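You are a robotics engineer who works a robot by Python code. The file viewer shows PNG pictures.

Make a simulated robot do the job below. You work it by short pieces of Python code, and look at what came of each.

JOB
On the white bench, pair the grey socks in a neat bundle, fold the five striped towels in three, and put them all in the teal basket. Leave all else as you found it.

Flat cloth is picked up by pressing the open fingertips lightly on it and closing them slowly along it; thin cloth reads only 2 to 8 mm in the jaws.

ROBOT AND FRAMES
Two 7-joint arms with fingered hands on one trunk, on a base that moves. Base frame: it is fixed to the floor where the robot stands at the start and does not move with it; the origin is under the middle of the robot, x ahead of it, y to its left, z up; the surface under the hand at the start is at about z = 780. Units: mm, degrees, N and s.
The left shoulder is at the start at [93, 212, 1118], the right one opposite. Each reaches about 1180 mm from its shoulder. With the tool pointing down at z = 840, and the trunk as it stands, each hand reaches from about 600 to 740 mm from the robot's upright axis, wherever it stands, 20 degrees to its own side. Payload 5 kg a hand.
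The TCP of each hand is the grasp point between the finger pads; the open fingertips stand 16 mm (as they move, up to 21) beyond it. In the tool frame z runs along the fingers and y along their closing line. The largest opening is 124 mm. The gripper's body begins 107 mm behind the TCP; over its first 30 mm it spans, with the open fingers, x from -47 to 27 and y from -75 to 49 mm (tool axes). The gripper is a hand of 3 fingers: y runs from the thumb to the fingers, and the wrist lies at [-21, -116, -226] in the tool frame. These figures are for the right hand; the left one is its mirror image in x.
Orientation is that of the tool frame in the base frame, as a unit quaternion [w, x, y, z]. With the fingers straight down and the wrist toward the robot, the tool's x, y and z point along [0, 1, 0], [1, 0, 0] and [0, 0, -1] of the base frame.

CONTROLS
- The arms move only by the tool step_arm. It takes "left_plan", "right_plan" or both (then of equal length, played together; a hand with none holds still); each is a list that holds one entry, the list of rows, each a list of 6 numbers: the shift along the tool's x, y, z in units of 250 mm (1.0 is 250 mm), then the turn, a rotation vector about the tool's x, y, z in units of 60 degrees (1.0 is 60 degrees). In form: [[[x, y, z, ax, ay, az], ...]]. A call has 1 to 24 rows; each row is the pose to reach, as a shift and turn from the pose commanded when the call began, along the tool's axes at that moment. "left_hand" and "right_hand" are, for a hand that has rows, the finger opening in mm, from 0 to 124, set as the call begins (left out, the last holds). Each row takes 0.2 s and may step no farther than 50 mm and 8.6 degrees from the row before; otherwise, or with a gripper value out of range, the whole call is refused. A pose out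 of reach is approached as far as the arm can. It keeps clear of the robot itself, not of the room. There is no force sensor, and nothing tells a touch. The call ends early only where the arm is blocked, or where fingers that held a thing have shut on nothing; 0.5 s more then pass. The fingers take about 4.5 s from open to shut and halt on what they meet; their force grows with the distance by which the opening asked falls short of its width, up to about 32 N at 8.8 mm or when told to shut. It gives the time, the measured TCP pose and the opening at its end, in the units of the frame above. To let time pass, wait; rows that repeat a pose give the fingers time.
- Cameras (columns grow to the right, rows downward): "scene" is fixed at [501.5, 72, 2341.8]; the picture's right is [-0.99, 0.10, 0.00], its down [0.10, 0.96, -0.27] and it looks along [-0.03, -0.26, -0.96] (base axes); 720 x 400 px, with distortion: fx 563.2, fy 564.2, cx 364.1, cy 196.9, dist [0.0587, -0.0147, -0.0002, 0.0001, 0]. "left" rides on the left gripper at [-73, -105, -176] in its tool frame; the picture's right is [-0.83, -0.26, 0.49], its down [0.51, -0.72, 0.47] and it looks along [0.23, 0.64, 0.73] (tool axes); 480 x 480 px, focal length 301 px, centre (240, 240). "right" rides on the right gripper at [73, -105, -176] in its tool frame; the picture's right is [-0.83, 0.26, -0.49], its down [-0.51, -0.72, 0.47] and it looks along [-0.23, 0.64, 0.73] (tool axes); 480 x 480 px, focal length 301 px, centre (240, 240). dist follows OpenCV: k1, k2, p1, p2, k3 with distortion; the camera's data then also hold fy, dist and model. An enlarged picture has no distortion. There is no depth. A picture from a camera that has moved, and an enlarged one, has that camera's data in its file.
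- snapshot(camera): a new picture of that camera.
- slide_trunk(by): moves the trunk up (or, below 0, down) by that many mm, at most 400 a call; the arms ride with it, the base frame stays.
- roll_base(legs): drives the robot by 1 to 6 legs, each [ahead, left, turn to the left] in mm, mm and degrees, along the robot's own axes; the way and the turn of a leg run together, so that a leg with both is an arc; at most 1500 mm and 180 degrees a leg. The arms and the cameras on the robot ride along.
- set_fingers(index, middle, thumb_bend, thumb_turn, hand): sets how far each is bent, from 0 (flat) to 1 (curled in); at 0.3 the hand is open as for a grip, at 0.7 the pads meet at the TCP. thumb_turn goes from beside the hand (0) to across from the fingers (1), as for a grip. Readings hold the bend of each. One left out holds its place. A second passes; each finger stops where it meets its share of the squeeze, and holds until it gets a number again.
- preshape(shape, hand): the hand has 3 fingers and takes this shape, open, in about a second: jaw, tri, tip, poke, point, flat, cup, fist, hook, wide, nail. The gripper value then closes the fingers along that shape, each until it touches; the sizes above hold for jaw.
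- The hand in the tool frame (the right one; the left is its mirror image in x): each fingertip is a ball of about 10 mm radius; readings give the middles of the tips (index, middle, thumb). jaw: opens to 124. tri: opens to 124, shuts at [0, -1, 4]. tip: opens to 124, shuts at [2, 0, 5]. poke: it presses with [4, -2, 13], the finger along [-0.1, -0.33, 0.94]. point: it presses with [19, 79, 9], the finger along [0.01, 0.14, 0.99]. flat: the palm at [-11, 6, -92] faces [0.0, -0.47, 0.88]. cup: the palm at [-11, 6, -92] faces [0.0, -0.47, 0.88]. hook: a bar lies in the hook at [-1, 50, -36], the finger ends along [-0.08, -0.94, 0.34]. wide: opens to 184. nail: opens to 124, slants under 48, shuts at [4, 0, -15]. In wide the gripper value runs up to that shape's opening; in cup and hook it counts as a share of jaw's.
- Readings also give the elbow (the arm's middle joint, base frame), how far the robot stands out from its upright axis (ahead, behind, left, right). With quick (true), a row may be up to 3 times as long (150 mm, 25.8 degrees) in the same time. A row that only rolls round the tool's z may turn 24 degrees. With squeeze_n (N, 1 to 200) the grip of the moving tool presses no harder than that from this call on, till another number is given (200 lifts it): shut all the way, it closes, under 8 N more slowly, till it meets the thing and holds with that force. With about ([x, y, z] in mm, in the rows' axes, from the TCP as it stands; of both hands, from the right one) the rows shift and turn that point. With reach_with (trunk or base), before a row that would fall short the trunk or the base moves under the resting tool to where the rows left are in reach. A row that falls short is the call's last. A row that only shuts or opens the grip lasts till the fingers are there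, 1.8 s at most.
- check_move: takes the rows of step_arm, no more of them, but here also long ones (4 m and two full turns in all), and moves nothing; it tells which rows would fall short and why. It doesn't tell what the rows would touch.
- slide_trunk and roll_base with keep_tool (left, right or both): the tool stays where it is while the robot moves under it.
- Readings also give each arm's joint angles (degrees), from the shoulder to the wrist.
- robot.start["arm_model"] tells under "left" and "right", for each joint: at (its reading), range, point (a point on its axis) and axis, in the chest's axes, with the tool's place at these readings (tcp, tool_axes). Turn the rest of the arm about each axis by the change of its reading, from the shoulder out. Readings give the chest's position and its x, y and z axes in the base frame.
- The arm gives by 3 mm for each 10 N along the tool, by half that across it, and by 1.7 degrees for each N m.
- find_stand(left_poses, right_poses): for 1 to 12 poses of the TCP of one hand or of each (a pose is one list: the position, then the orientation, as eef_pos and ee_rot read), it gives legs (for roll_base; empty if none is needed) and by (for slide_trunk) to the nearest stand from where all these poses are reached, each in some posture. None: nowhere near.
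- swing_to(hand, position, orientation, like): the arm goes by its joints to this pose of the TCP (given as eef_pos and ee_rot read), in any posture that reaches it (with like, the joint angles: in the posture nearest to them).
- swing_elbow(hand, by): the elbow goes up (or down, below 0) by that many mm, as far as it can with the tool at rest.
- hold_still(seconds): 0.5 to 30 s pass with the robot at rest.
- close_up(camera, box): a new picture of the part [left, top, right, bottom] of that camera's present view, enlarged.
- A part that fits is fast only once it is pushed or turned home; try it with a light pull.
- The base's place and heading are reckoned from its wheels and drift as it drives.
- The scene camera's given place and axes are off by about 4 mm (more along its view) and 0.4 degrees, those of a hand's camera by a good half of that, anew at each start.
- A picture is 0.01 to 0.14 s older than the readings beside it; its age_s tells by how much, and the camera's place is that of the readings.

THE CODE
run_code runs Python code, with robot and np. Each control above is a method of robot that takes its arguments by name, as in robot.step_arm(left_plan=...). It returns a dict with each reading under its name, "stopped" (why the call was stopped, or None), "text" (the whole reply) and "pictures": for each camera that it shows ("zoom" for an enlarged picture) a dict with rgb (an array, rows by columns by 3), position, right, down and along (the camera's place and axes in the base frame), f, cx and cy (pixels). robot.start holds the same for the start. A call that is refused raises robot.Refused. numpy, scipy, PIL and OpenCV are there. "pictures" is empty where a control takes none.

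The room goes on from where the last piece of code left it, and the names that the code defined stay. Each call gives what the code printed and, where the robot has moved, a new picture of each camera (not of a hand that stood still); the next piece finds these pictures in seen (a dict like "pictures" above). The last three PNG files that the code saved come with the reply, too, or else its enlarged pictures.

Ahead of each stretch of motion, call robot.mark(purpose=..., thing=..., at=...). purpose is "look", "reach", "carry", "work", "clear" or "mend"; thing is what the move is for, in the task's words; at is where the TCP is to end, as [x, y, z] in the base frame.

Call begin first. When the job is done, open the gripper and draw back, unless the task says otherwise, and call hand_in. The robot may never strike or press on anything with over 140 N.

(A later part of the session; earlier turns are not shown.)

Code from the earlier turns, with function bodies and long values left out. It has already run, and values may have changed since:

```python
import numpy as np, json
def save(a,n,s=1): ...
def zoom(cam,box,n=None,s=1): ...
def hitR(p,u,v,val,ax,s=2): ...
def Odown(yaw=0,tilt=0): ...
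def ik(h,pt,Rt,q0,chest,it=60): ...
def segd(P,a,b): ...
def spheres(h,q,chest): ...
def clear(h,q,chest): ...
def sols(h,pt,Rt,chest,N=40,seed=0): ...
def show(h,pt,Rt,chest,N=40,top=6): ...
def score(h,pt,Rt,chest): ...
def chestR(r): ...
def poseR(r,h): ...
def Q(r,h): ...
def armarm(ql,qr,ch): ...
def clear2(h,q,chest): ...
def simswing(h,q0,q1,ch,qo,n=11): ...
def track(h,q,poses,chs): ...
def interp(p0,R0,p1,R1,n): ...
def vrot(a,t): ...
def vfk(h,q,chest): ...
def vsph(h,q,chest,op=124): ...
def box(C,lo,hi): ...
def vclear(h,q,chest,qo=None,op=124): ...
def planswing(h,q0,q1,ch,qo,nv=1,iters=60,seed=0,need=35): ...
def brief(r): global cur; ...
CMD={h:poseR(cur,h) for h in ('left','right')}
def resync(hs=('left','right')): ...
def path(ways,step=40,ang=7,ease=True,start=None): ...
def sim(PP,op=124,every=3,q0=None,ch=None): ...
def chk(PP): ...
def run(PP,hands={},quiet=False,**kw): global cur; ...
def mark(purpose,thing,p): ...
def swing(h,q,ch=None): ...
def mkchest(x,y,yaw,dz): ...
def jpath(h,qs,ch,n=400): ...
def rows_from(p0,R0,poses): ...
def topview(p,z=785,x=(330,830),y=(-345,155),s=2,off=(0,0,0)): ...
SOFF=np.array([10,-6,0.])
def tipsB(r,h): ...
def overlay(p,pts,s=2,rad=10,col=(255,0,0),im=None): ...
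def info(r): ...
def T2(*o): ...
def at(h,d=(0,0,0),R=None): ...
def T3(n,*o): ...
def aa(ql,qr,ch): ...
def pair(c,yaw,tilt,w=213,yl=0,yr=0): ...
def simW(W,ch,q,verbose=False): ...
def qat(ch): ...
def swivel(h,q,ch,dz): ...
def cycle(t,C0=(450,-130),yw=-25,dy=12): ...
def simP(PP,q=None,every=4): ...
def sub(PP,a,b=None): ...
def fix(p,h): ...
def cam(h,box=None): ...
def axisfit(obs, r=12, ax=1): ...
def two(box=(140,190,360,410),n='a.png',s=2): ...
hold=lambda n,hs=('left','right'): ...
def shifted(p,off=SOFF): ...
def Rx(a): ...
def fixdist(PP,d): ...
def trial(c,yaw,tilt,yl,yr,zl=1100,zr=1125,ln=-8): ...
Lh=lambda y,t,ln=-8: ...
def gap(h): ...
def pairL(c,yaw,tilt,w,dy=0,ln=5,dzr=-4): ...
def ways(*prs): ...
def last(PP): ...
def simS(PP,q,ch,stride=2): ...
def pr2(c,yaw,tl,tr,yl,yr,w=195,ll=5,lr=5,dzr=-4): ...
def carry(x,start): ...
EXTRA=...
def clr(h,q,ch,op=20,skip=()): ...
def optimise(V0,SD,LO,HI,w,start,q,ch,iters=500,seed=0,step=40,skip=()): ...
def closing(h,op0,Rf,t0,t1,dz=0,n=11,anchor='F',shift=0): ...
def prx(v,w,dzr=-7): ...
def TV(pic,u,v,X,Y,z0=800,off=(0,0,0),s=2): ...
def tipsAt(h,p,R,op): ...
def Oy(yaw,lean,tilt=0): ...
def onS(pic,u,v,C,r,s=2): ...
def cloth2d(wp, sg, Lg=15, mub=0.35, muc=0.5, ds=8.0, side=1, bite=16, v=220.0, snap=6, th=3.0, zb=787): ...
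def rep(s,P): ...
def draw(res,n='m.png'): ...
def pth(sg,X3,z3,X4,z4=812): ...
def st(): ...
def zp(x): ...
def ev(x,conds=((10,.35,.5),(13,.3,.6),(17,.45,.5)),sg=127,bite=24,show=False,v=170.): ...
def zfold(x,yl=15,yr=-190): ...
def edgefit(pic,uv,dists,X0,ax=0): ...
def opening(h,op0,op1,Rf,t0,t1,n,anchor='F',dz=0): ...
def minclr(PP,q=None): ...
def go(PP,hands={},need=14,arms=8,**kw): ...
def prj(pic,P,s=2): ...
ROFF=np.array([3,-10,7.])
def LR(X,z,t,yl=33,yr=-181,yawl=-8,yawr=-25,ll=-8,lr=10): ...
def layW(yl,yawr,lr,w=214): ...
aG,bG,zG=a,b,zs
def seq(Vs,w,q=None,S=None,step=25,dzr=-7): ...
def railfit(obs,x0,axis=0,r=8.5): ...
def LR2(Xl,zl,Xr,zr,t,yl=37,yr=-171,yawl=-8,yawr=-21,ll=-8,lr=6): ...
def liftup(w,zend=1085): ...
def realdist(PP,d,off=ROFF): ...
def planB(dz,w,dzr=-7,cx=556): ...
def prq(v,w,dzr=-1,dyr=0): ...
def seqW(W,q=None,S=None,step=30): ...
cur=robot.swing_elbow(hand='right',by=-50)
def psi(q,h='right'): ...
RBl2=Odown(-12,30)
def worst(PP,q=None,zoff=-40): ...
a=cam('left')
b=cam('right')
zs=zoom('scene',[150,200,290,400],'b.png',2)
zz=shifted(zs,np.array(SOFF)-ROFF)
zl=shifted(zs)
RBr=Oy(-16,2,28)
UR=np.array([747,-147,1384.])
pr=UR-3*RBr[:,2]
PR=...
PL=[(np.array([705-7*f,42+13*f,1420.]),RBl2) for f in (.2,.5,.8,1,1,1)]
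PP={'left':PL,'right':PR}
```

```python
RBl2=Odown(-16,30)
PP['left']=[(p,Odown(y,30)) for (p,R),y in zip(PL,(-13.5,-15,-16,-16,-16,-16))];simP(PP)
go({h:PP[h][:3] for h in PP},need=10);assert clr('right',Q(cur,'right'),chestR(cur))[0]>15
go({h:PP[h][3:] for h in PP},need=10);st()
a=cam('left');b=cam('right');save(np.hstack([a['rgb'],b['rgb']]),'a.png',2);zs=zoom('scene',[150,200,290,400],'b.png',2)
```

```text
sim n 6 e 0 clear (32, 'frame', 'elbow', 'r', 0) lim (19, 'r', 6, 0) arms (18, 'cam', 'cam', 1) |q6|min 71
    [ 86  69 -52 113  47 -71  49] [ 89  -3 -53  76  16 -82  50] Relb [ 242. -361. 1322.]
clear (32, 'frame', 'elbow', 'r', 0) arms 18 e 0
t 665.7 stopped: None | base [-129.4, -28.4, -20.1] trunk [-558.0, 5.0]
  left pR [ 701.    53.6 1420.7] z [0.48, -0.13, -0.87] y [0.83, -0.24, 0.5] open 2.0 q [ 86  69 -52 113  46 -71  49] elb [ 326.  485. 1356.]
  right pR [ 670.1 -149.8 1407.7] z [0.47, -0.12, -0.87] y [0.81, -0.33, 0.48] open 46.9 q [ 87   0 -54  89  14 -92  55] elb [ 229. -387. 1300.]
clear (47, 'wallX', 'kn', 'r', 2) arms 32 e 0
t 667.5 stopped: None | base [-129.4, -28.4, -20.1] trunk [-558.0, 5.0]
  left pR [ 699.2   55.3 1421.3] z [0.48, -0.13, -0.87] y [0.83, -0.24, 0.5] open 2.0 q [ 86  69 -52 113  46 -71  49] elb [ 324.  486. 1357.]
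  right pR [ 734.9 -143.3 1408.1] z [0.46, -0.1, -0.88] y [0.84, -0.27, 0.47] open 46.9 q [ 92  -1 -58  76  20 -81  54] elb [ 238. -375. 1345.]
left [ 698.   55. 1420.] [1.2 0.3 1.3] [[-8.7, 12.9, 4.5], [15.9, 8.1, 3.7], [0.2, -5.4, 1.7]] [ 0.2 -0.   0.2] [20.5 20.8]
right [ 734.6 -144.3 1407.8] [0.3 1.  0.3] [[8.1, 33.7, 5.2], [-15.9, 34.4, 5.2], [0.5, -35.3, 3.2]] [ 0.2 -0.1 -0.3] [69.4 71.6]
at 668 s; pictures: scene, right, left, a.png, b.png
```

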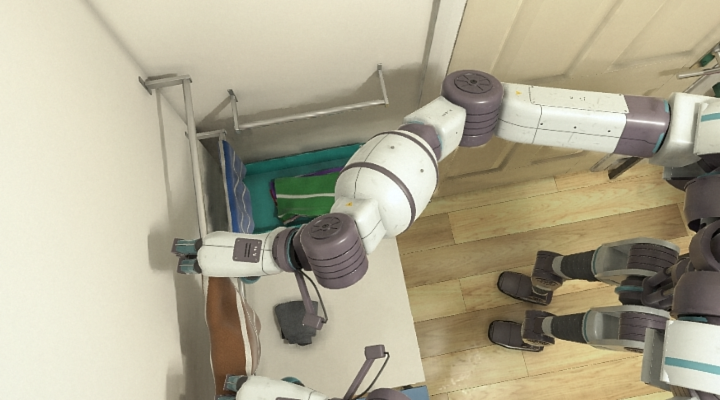

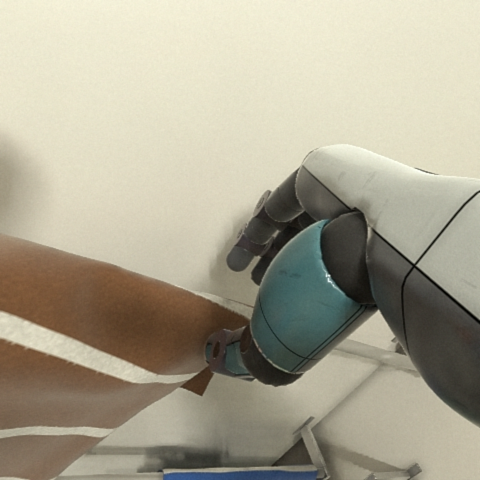

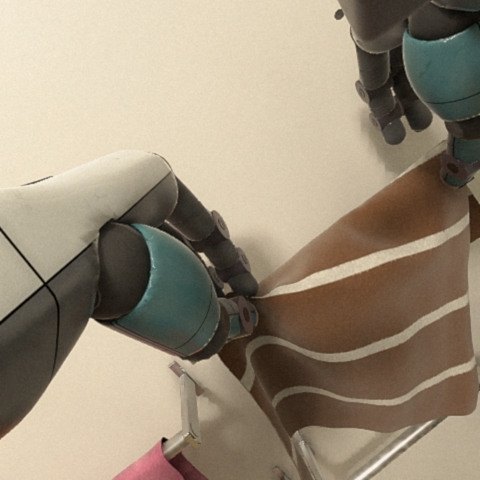

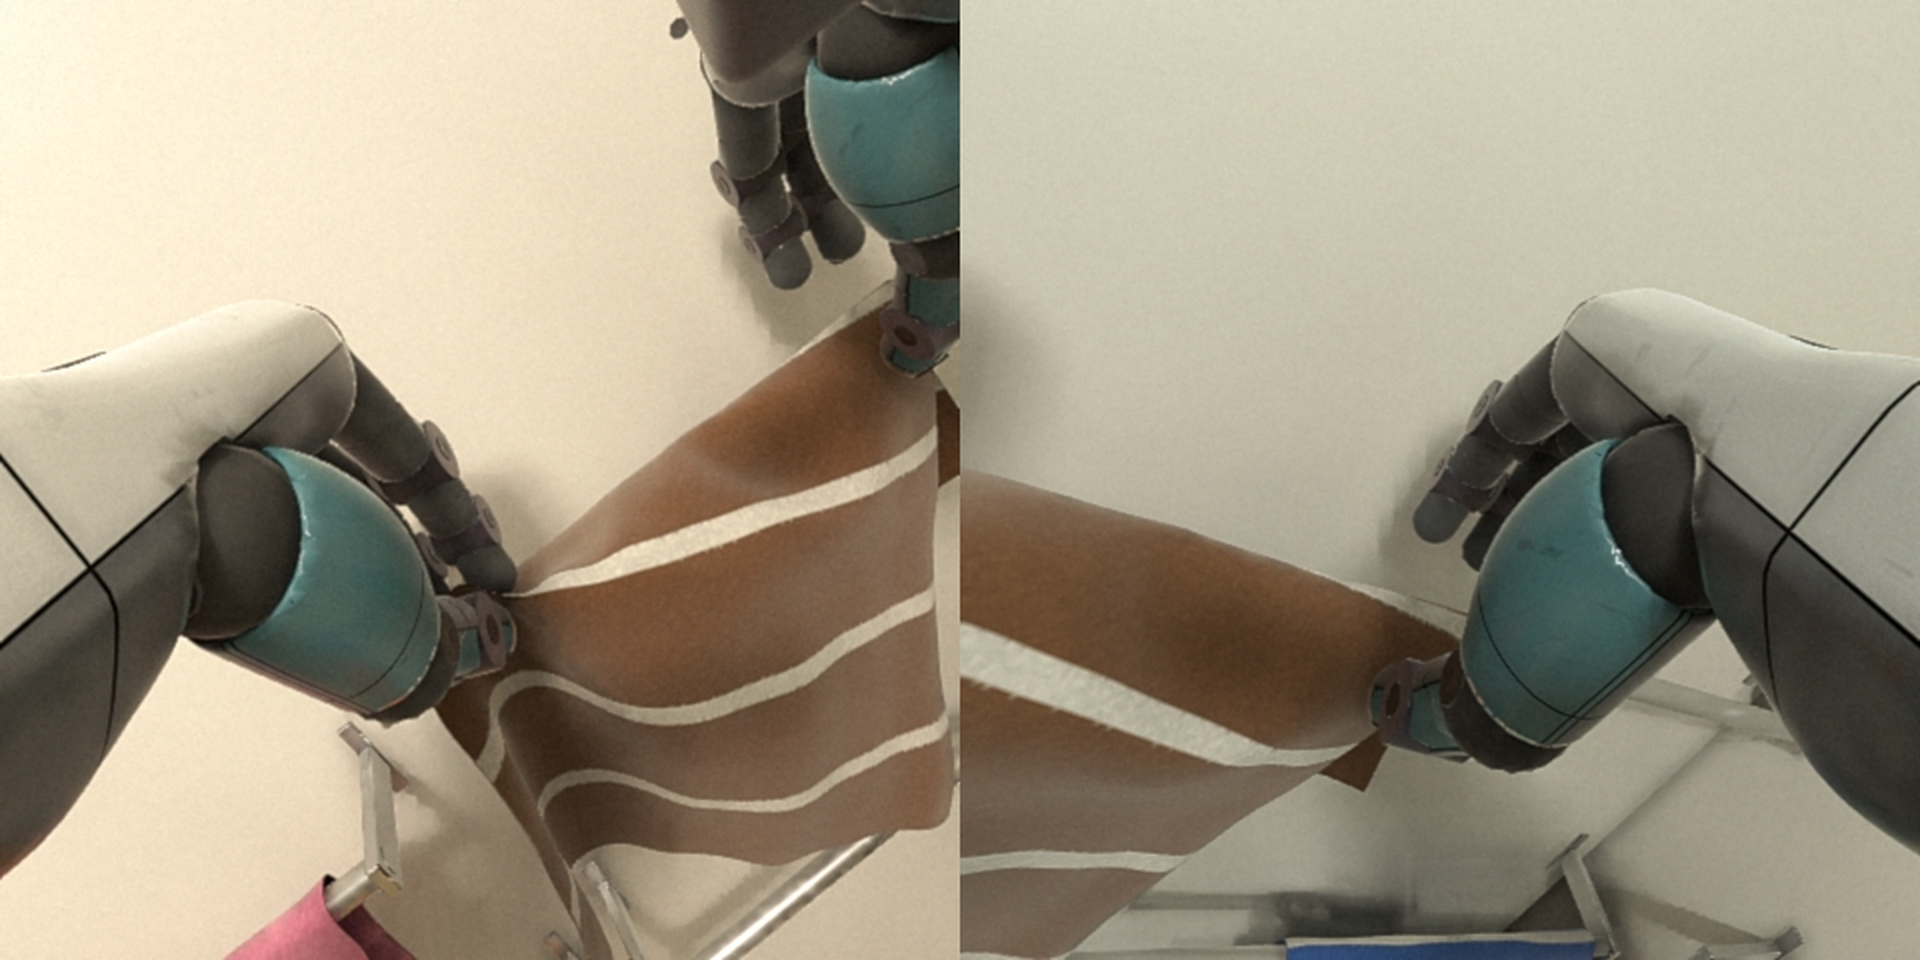

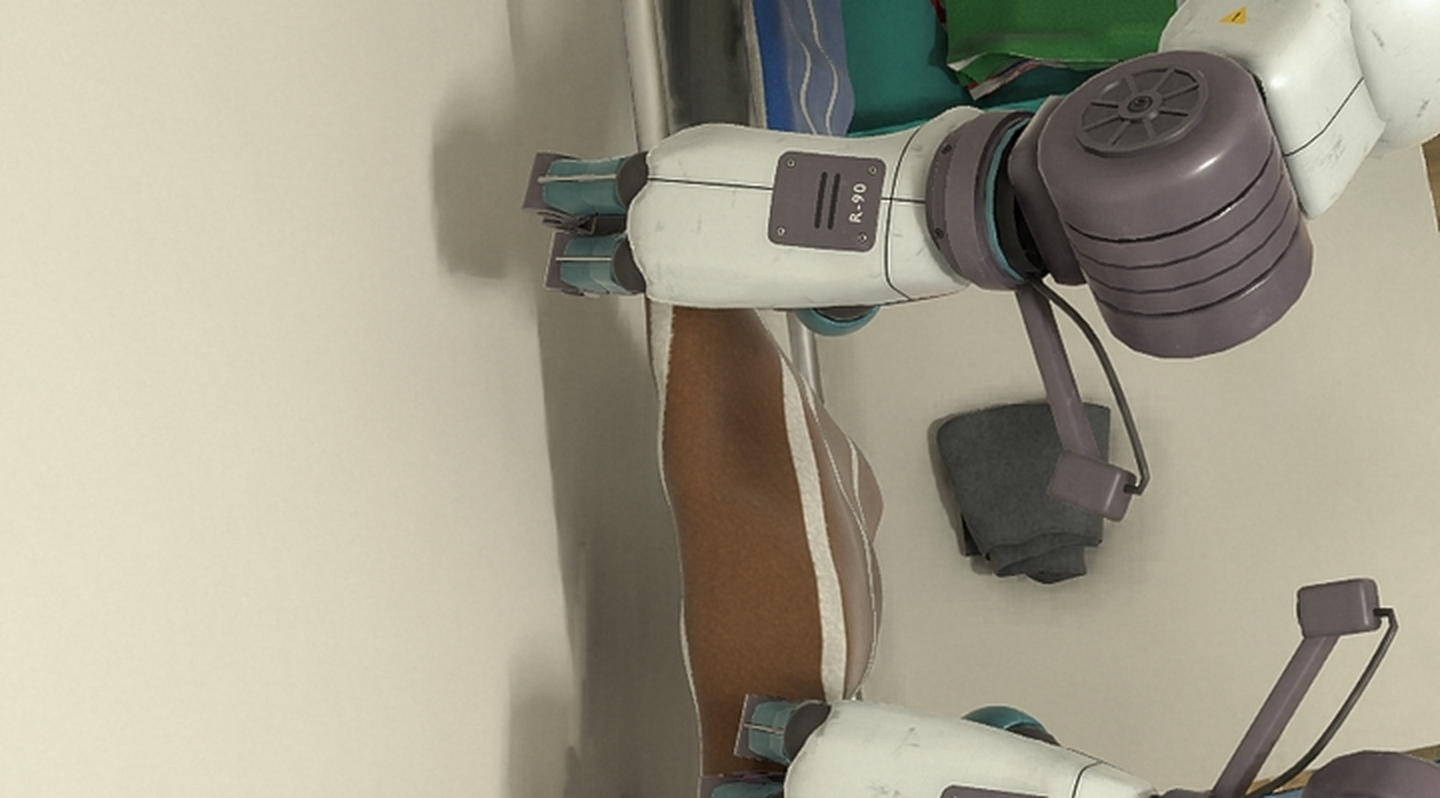

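```python
ur=railfit([(b,740,707,0),(b,820,735,0),(b,440,594),(zz,645,60,0),(zz,654,150,0)],[746,1386],axis=1)
print(np.round(hitR(b,503,618,ur[1]+8,2)),np.round(hitR(b,405,742,738,0)))
UR=np.array([ur[0],-147,ur[1]]);pr=UR-2*RBr[:,2];print(pr)
go({'right':[(pr-d*RBr[:,2],RBr) for d in (19,10,3,0)]},quiet=True)
run(hold(8,['right']),{'right':0},squeeze_n=8,quiet=True);st()
a,b=two()
```

```text
[ 748.7 1380.5] [ 0.1 -3.3  2.9  0.   0.3]
[ 754. -174. 1389.] [ 738. -160. 1325.]
[ 747.8 -146.8 1382.3]
clear (34, 'wallX', 'kn', 'r', 3) arms 61 e 0
left [ 698.   55. 1420.] [1.5 0.7 1.4] [[-8.7, 12.9, 4.5], [15.9, 8.1, 3.7], [0.2, -5.4, 1.7]] [ 0.2 -0.   0.2] [20.5 20.8]
right [ 747.8 -146.8 1382.3] [ 0.9  2.  -1. ] [[8.3, 11.5, 6.5], [-14.5, 19.7, 6.8], [-0.5, -15.6, 4.2]] [ 0.  -0.  -0.2] [28.6 38.1]
at 673 s; pictures: scene, right, a.png
```

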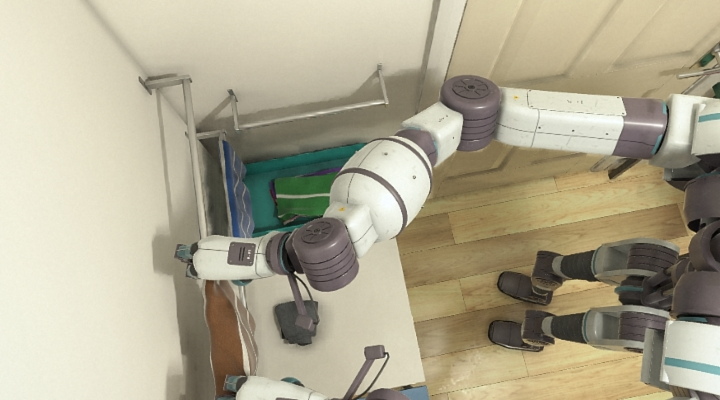

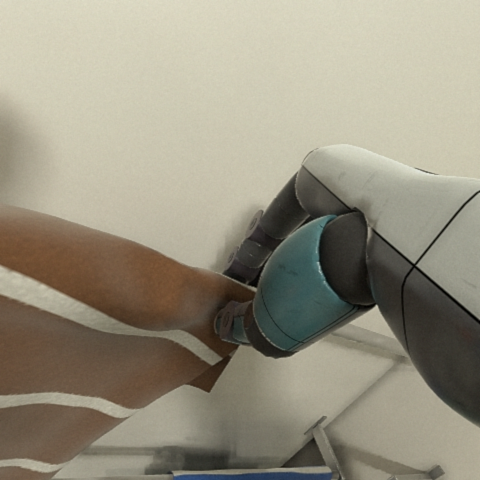

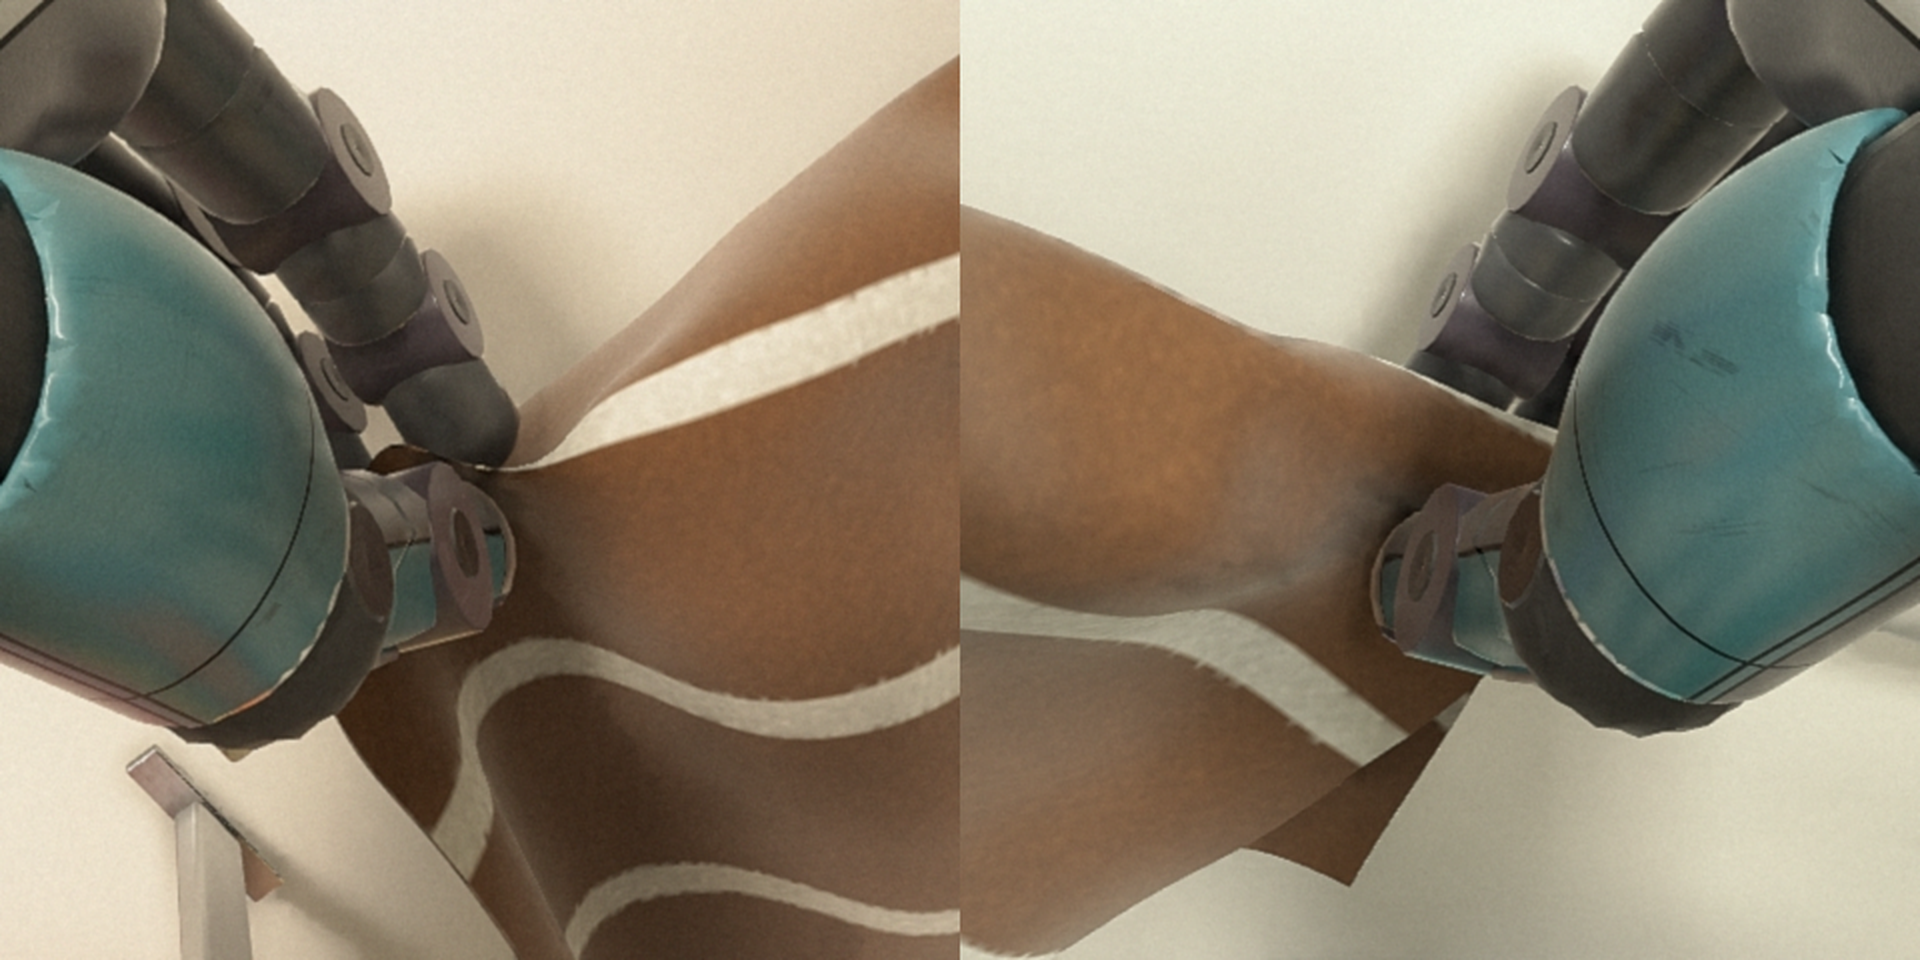

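```python
import inspect
print(st())
print(CMD)
```

```text
left [ 698.   55. 1420.] [1.5 0.7 1.4] [[-8.7, 12.9, 4.5], [15.9, 8.1, 3.7], [0.2, -5.4, 1.7]] [ 0.2 -0.   0.2] [20.5 20.8]
right [ 747.8 -146.8 1382.3] [ 0.9  2.  -1. ] [[8.3, 11.5, 6.5], [-14.5, 19.7, 6.8], [-0.5, -15.6, 4.2]] [ 0.  -0.  -0.2] [28.6 38.1]
None
{'left': (array([ 698.,   55., 1420.]), array([[ 0.3,  0.8,  0.5],
       [ 1. , -0.2, -0.1],
       [ 0. ,  0.5, -0.9]])), 'right': (array([ 747.8, -146.8, 1382.3]), array([[ 0.3,  0.8,  0.5],
       [ 1. , -0.3, -0.1],
       [ 0. ,  0.5, -0.9]]))}
at 673 s; pictures: none, as the robot has not moved
```

```python
a=cam('left');b=cam('right');save(np.hstack([a['rgb'],b['rgb']]),'a.png',2)
z=zoom('scene',[150,120,410,400],'b.png',1.5)
print(EXTRA, ROFF)
```

```text
{'blue': ((722, -478, 948), (765, -208, 1135))} [  3. -10.   7.]
at 673 s; pictures: a.png, b.png
```

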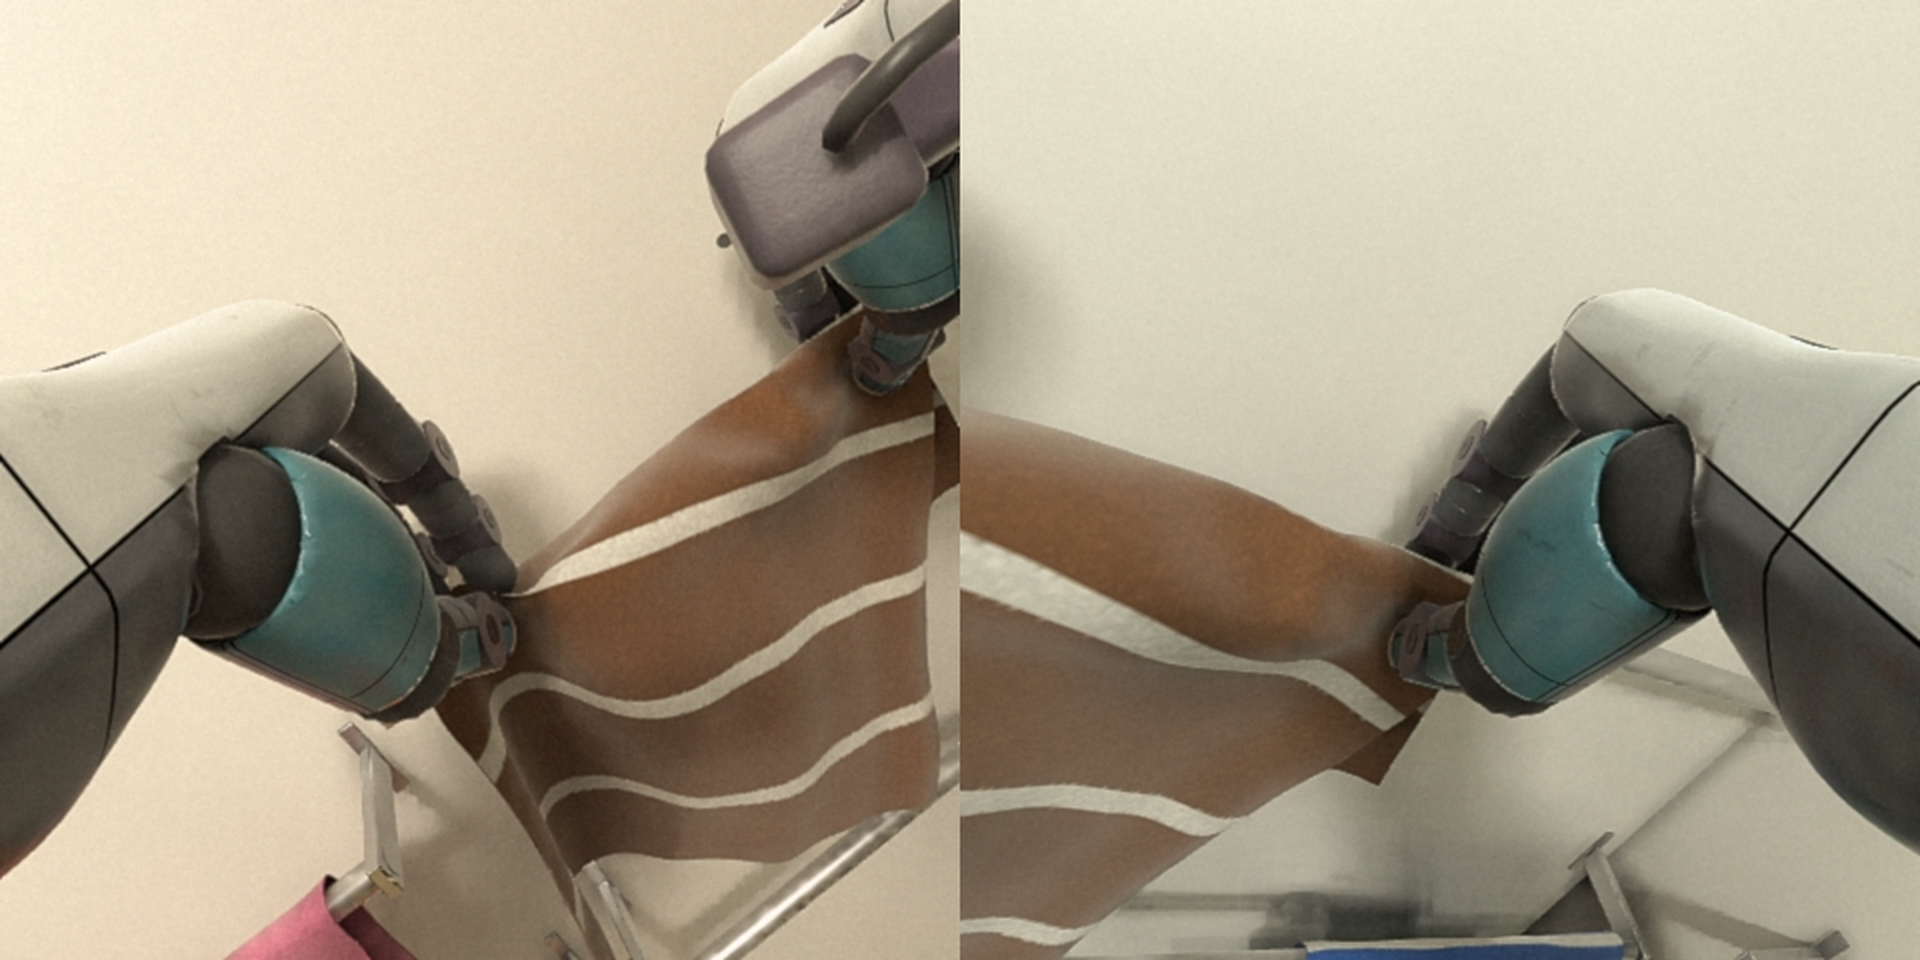

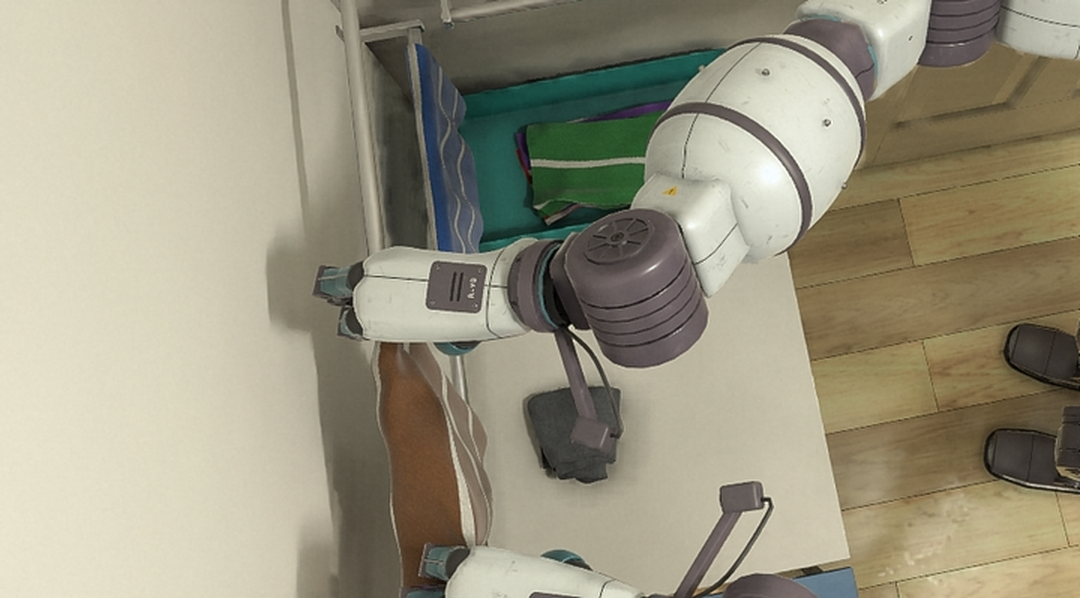

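```python
p,R=CMD['right']
P={'right':[(p-R[:,2]*d,R) for d in (4,9,14,19,25,25)]}
print(worst(P))
mark('work','brown striped towel',P['right'][-1][0])
go(P,{'right':0},squeeze_n=8)
st();print(np.round(Q(cur,'right')),psi(Q(cur,'right')))
a,b=two()
```

```text
[65, 69, 70, 69, 69, 69]
clear (36, 'wallX', 'kn', 'r', 0) arms 58 e 0
t 674.8 stopped: None | base [-129.3, -28.4, -20.1] trunk [-558.0, 5.0]
  left pR [ 698.8   55.2 1421.6] z [0.48, -0.13, -0.87] y [0.83, -0.24, 0.5] open 2.0 q [ 86  69 -52 113  46 -71  49] elb [ 324.  486. 1357.]
  right pR [ 735.9 -143.3 1404.6] z [0.46, -0.1, -0.88] y [0.84, -0.26, 0.47] open 3.3 q [ 92  -2 -58  76  20 -81  54] elb [ 239. -373. 1341.]
left [ 698.   55. 1420.] [0.8 0.2 1.6] [[-8.7, 12.9, 4.5], [15.9, 8.1, 3.7], [0.2, -5.4, 1.7]] [ 0.2 -0.   0.2] [20.5 20.8]
right [ 736.3 -144.3 1404.4] [-0.4  1.   0.2] [[9.0, 7.1, 5.2], [-14.6, 13.9, 4.2], [-0.9, -10.4, 3.1]] [ 0.  -0.  -0.2] [20.2 27.9]
[ 92.  -2. -58.  76.  20. -81.  54.] -59.37552909736747
at 675 s; pictures: scene, right, a.png
```

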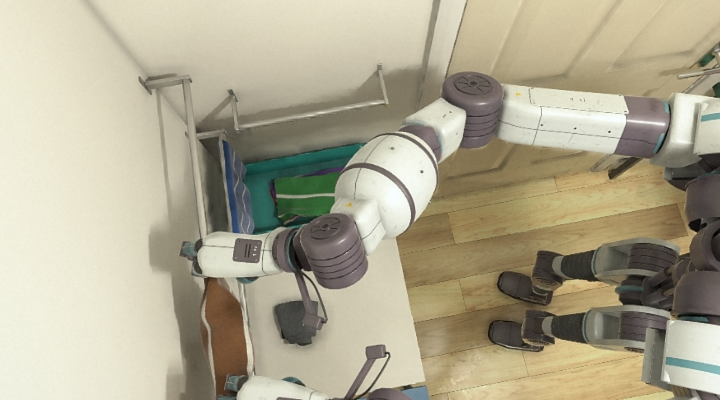

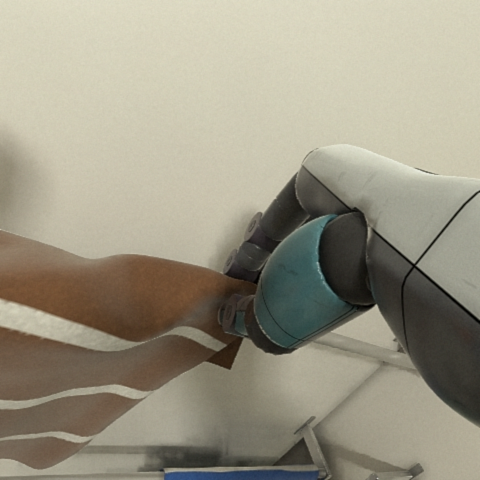

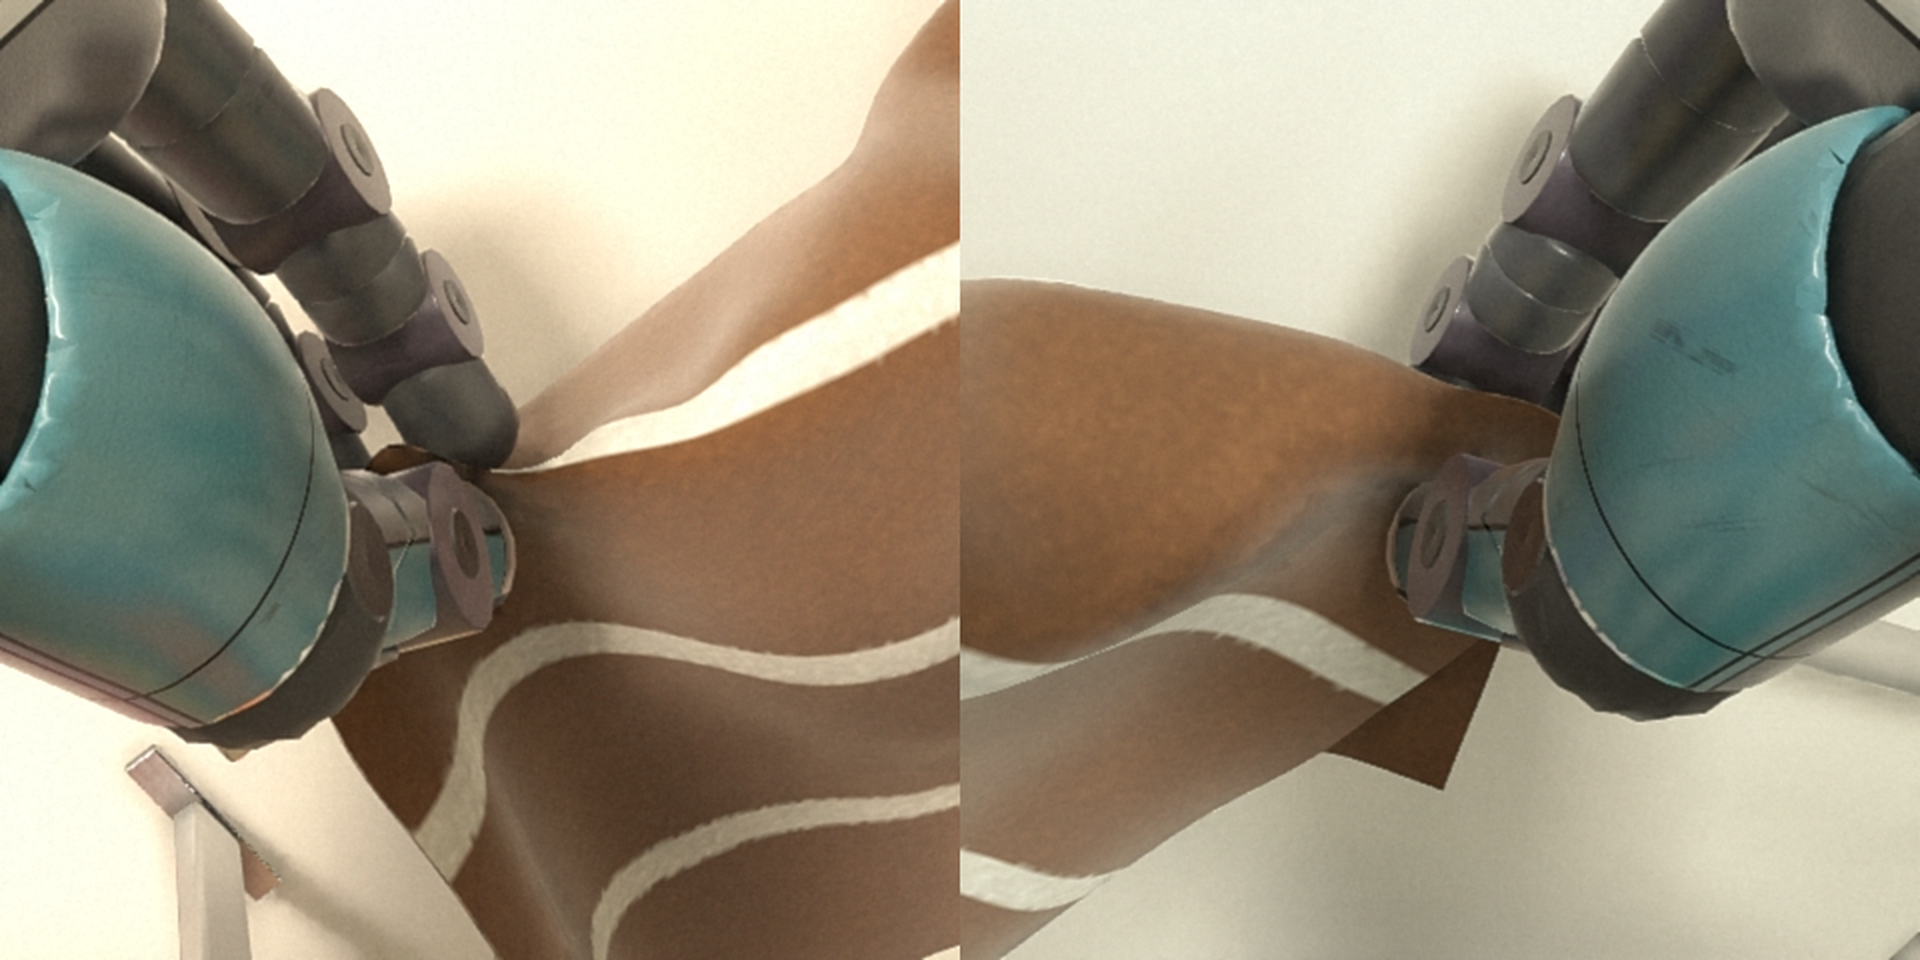

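```python
W={'left':[((692,50,1400),Odown(-15,42)),((706,34,1366),Odown(-14,58))],'right':[((738,-130,1455),RBr),((740,-118,1496),RBr)]}
P=path(W,step=16)
print([round(float(np.linalg.norm(l[0]-r[0]-ROFF))) for l,r in zip(P['left'],P['right'])])
q=simP(P);print(worst(P));chk(P)
```

```text
[212, 210, 207, 206, 206, 209, 213, 215]
sim n 8 e 0 clear (42, 'wallX', 'kn', 'r', 6) lim (17, 'r', 2, 6) arms (53, 'h3', 'cam', 1) |q6|min 57
    [ 68  73 -54 123  -2 -57  81] [ 99  -6 -55  68  23 -83  51] Relb [ 250. -336. 1407.]
[68, 72, 74, 80, 84, 91, 94, 96]
every row is in reach
left fingertips at the last pose, as now bent (base frame): [[711.0, 80.0, 1376.0], [712.0, 105.0, 1372.0], [701.0, 90.0, 1361.0]]
right fingertips at the last pose, as now bent (base frame): [[757.0, -51.0, 1495.0], [758.0, -76.0, 1498.0], [740.0, -57.0, 1489.0]]
at 678 s; pictures: scene
```

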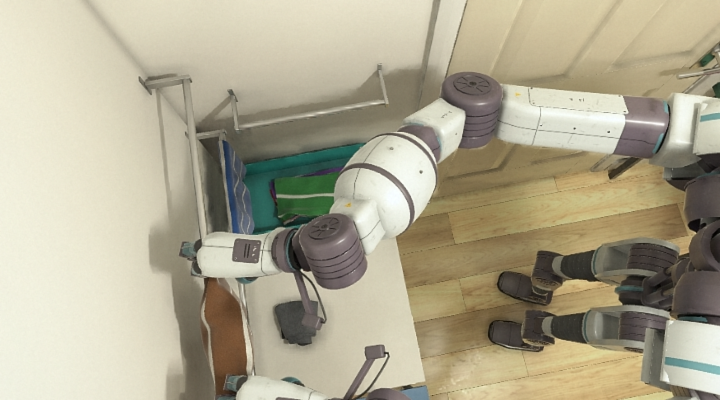

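```python
W={'left':[((692,50,1400),Odown(-15,42)),((706,35,1368),Odown(-14,58))],'right':[((740,-131,1453),RBr),((745,-119,1492),RBr)]}
P=path(W,step=13)
mark('work','brown striped towel',P['right'][-1][0])
go(P)
st();print(np.round(Q(cur,'right')),psi(Q(cur,'right')))
a=cam('left');b=cam('right');save(np.hstack([a['rgb'],b['rgb']]),'a.png',2)
z=zoom('scene',[150,200,290,400],'b.png',1.5)
```

```text
clear (37, 'wallX', 'kn', 'r', 8) arms 52 e 0
t 681.0 stopped: None | base [-129.4, -28.4, -20.1] trunk [-558.0, 5.0]
  left pR [ 706.7   36.5 1369.6] z [0.82, -0.21, -0.53] y [0.51, -0.13, 0.85] open 2.0 q [ 68  74 -53 123  -2 -56  80] elb [ 289.  517. 1310.]
  right pR [ 745.2 -117.6 1492.5] z [0.46, -0.1, -0.88] y [0.84, -0.26, 0.47] open 3.1 q [108  -2 -69  68  36 -77  60] elb [ 236. -361. 1466.]
left [ 706.   35. 1368.] [0.7 1.5 1.6] [[-8.7, 12.9, 4.5], [15.9, 8.1, 3.7], [0.2, -5.4, 1.7]] [ 0.1 -0.  -0.3] [20.5 20.8]
right [ 745. -119. 1492.] [0.2 1.4 0.5] [[9.0, 7.1, 5.2], [-14.6, 13.9, 4.2], [-0.9, -10.4, 3.1]] [ 0.  -0.  -0.2] [20.2 27.9]
[108.  -2. -69.  68.  36. -77.  60.] -77.54168961332039
at 681 s; pictures: scene, right, left, a.png, b.png
```

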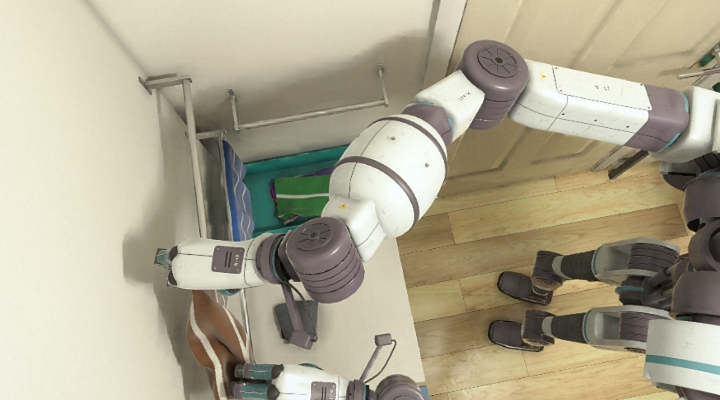

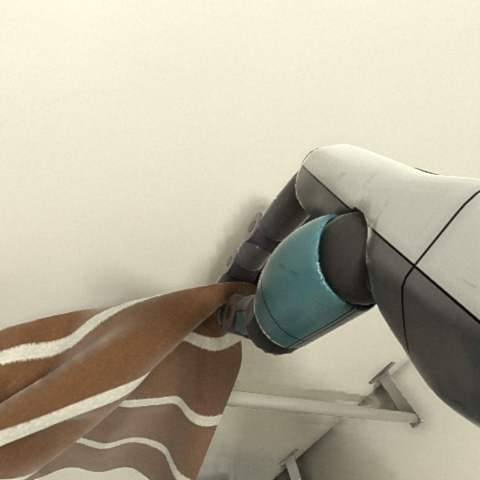

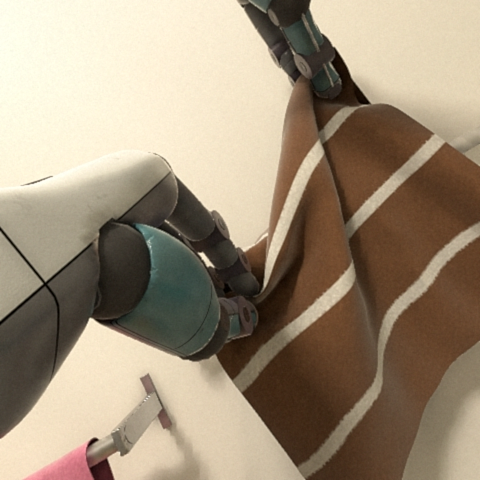

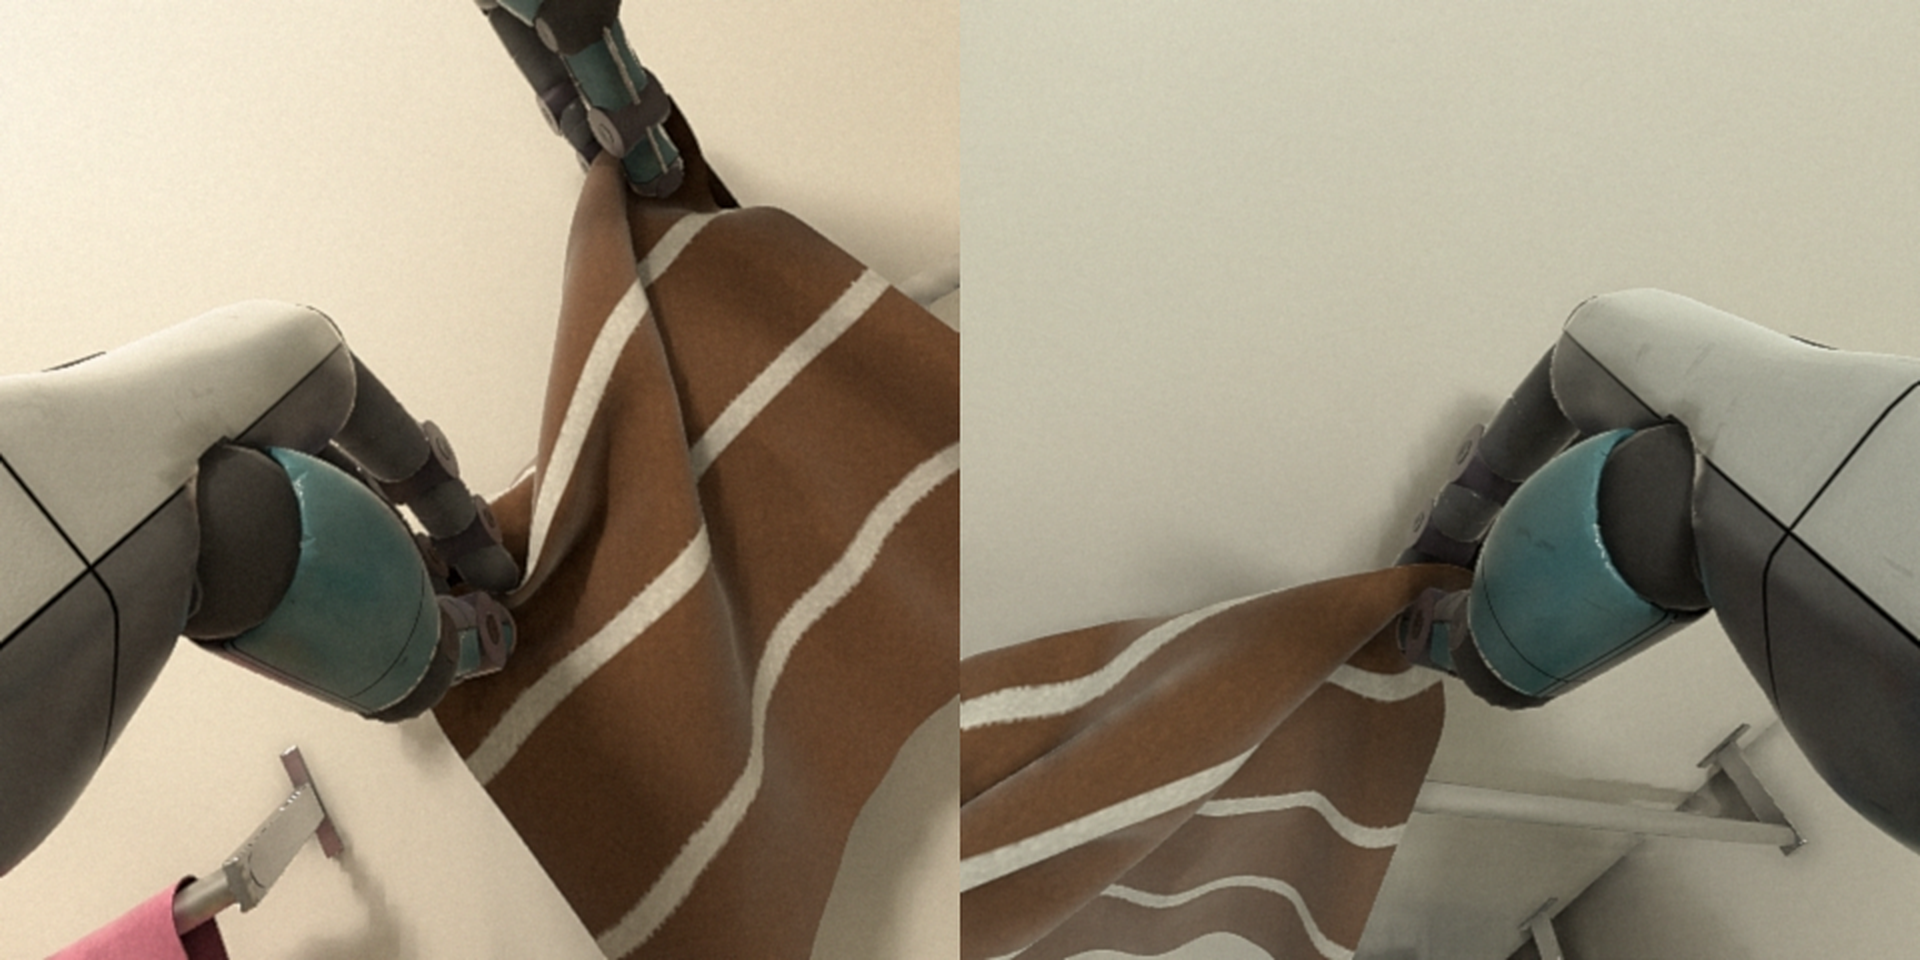

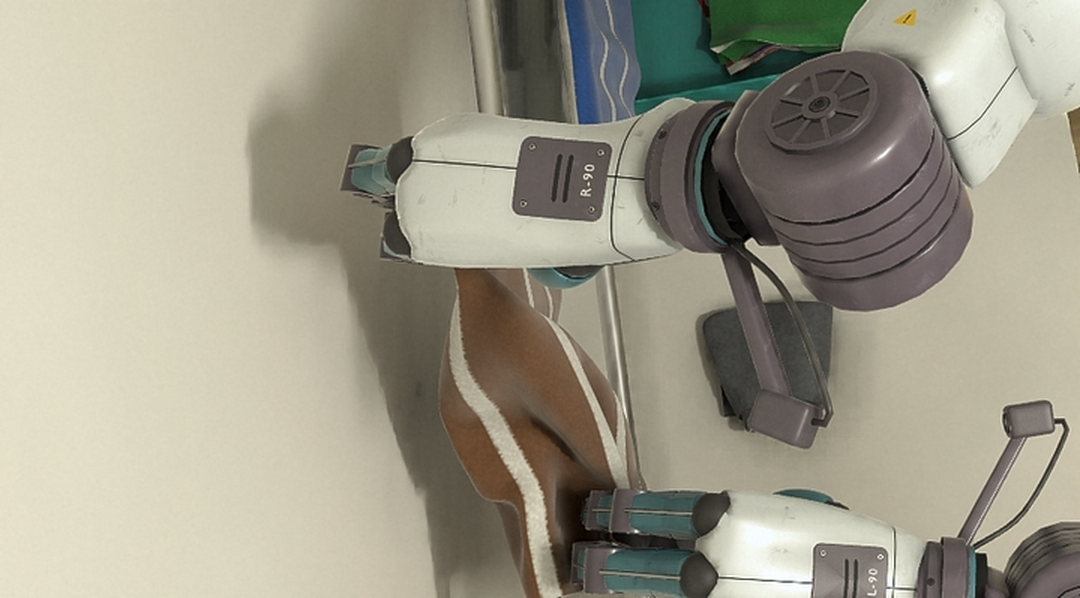

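```python
print(z['rgb'].shape)
for u,v in [(548,592),(530,520),(505,440),(462,370)]:
    print([np.round(hitR(z,u,v,zz,2,1.5)+SOFF) for zz in (1404,1430)])
print('rail', [np.round(hitR(z,u,v,1396,2,1.5)+SOFF) for u,v in [(478,5),(488,105)]])
b2=cam('right',[0,200,280,480]);save(b2['rgb'],'a.png',2)
print(prj(b2,[(748,y,1389) for y in (-50,0,20,40,60,80)]))
```

```text
(399, 720, 3)
[array([ 745.,   54., 1404.]), array([ 738.,   53., 1430.])]
[array([ 750.,   16., 1404.]), array([ 744.,   17., 1430.])]
[array([ 759.,  -27., 1404.]), array([ 752.,  -25., 1430.])]
[array([ 778.,  -67., 1404.]), array([ 770.,  -64., 1430.])]
rail [array([ 750., -271., 1396.]), array([ 751., -212., 1396.])]
[[ 299.  591.]
 [  22.  554.]
 [-107.  537.]
 [-251.  517.]
 [-410.  496.]
 [-588.  472.]]
at 681 s; pictures: a.png
```

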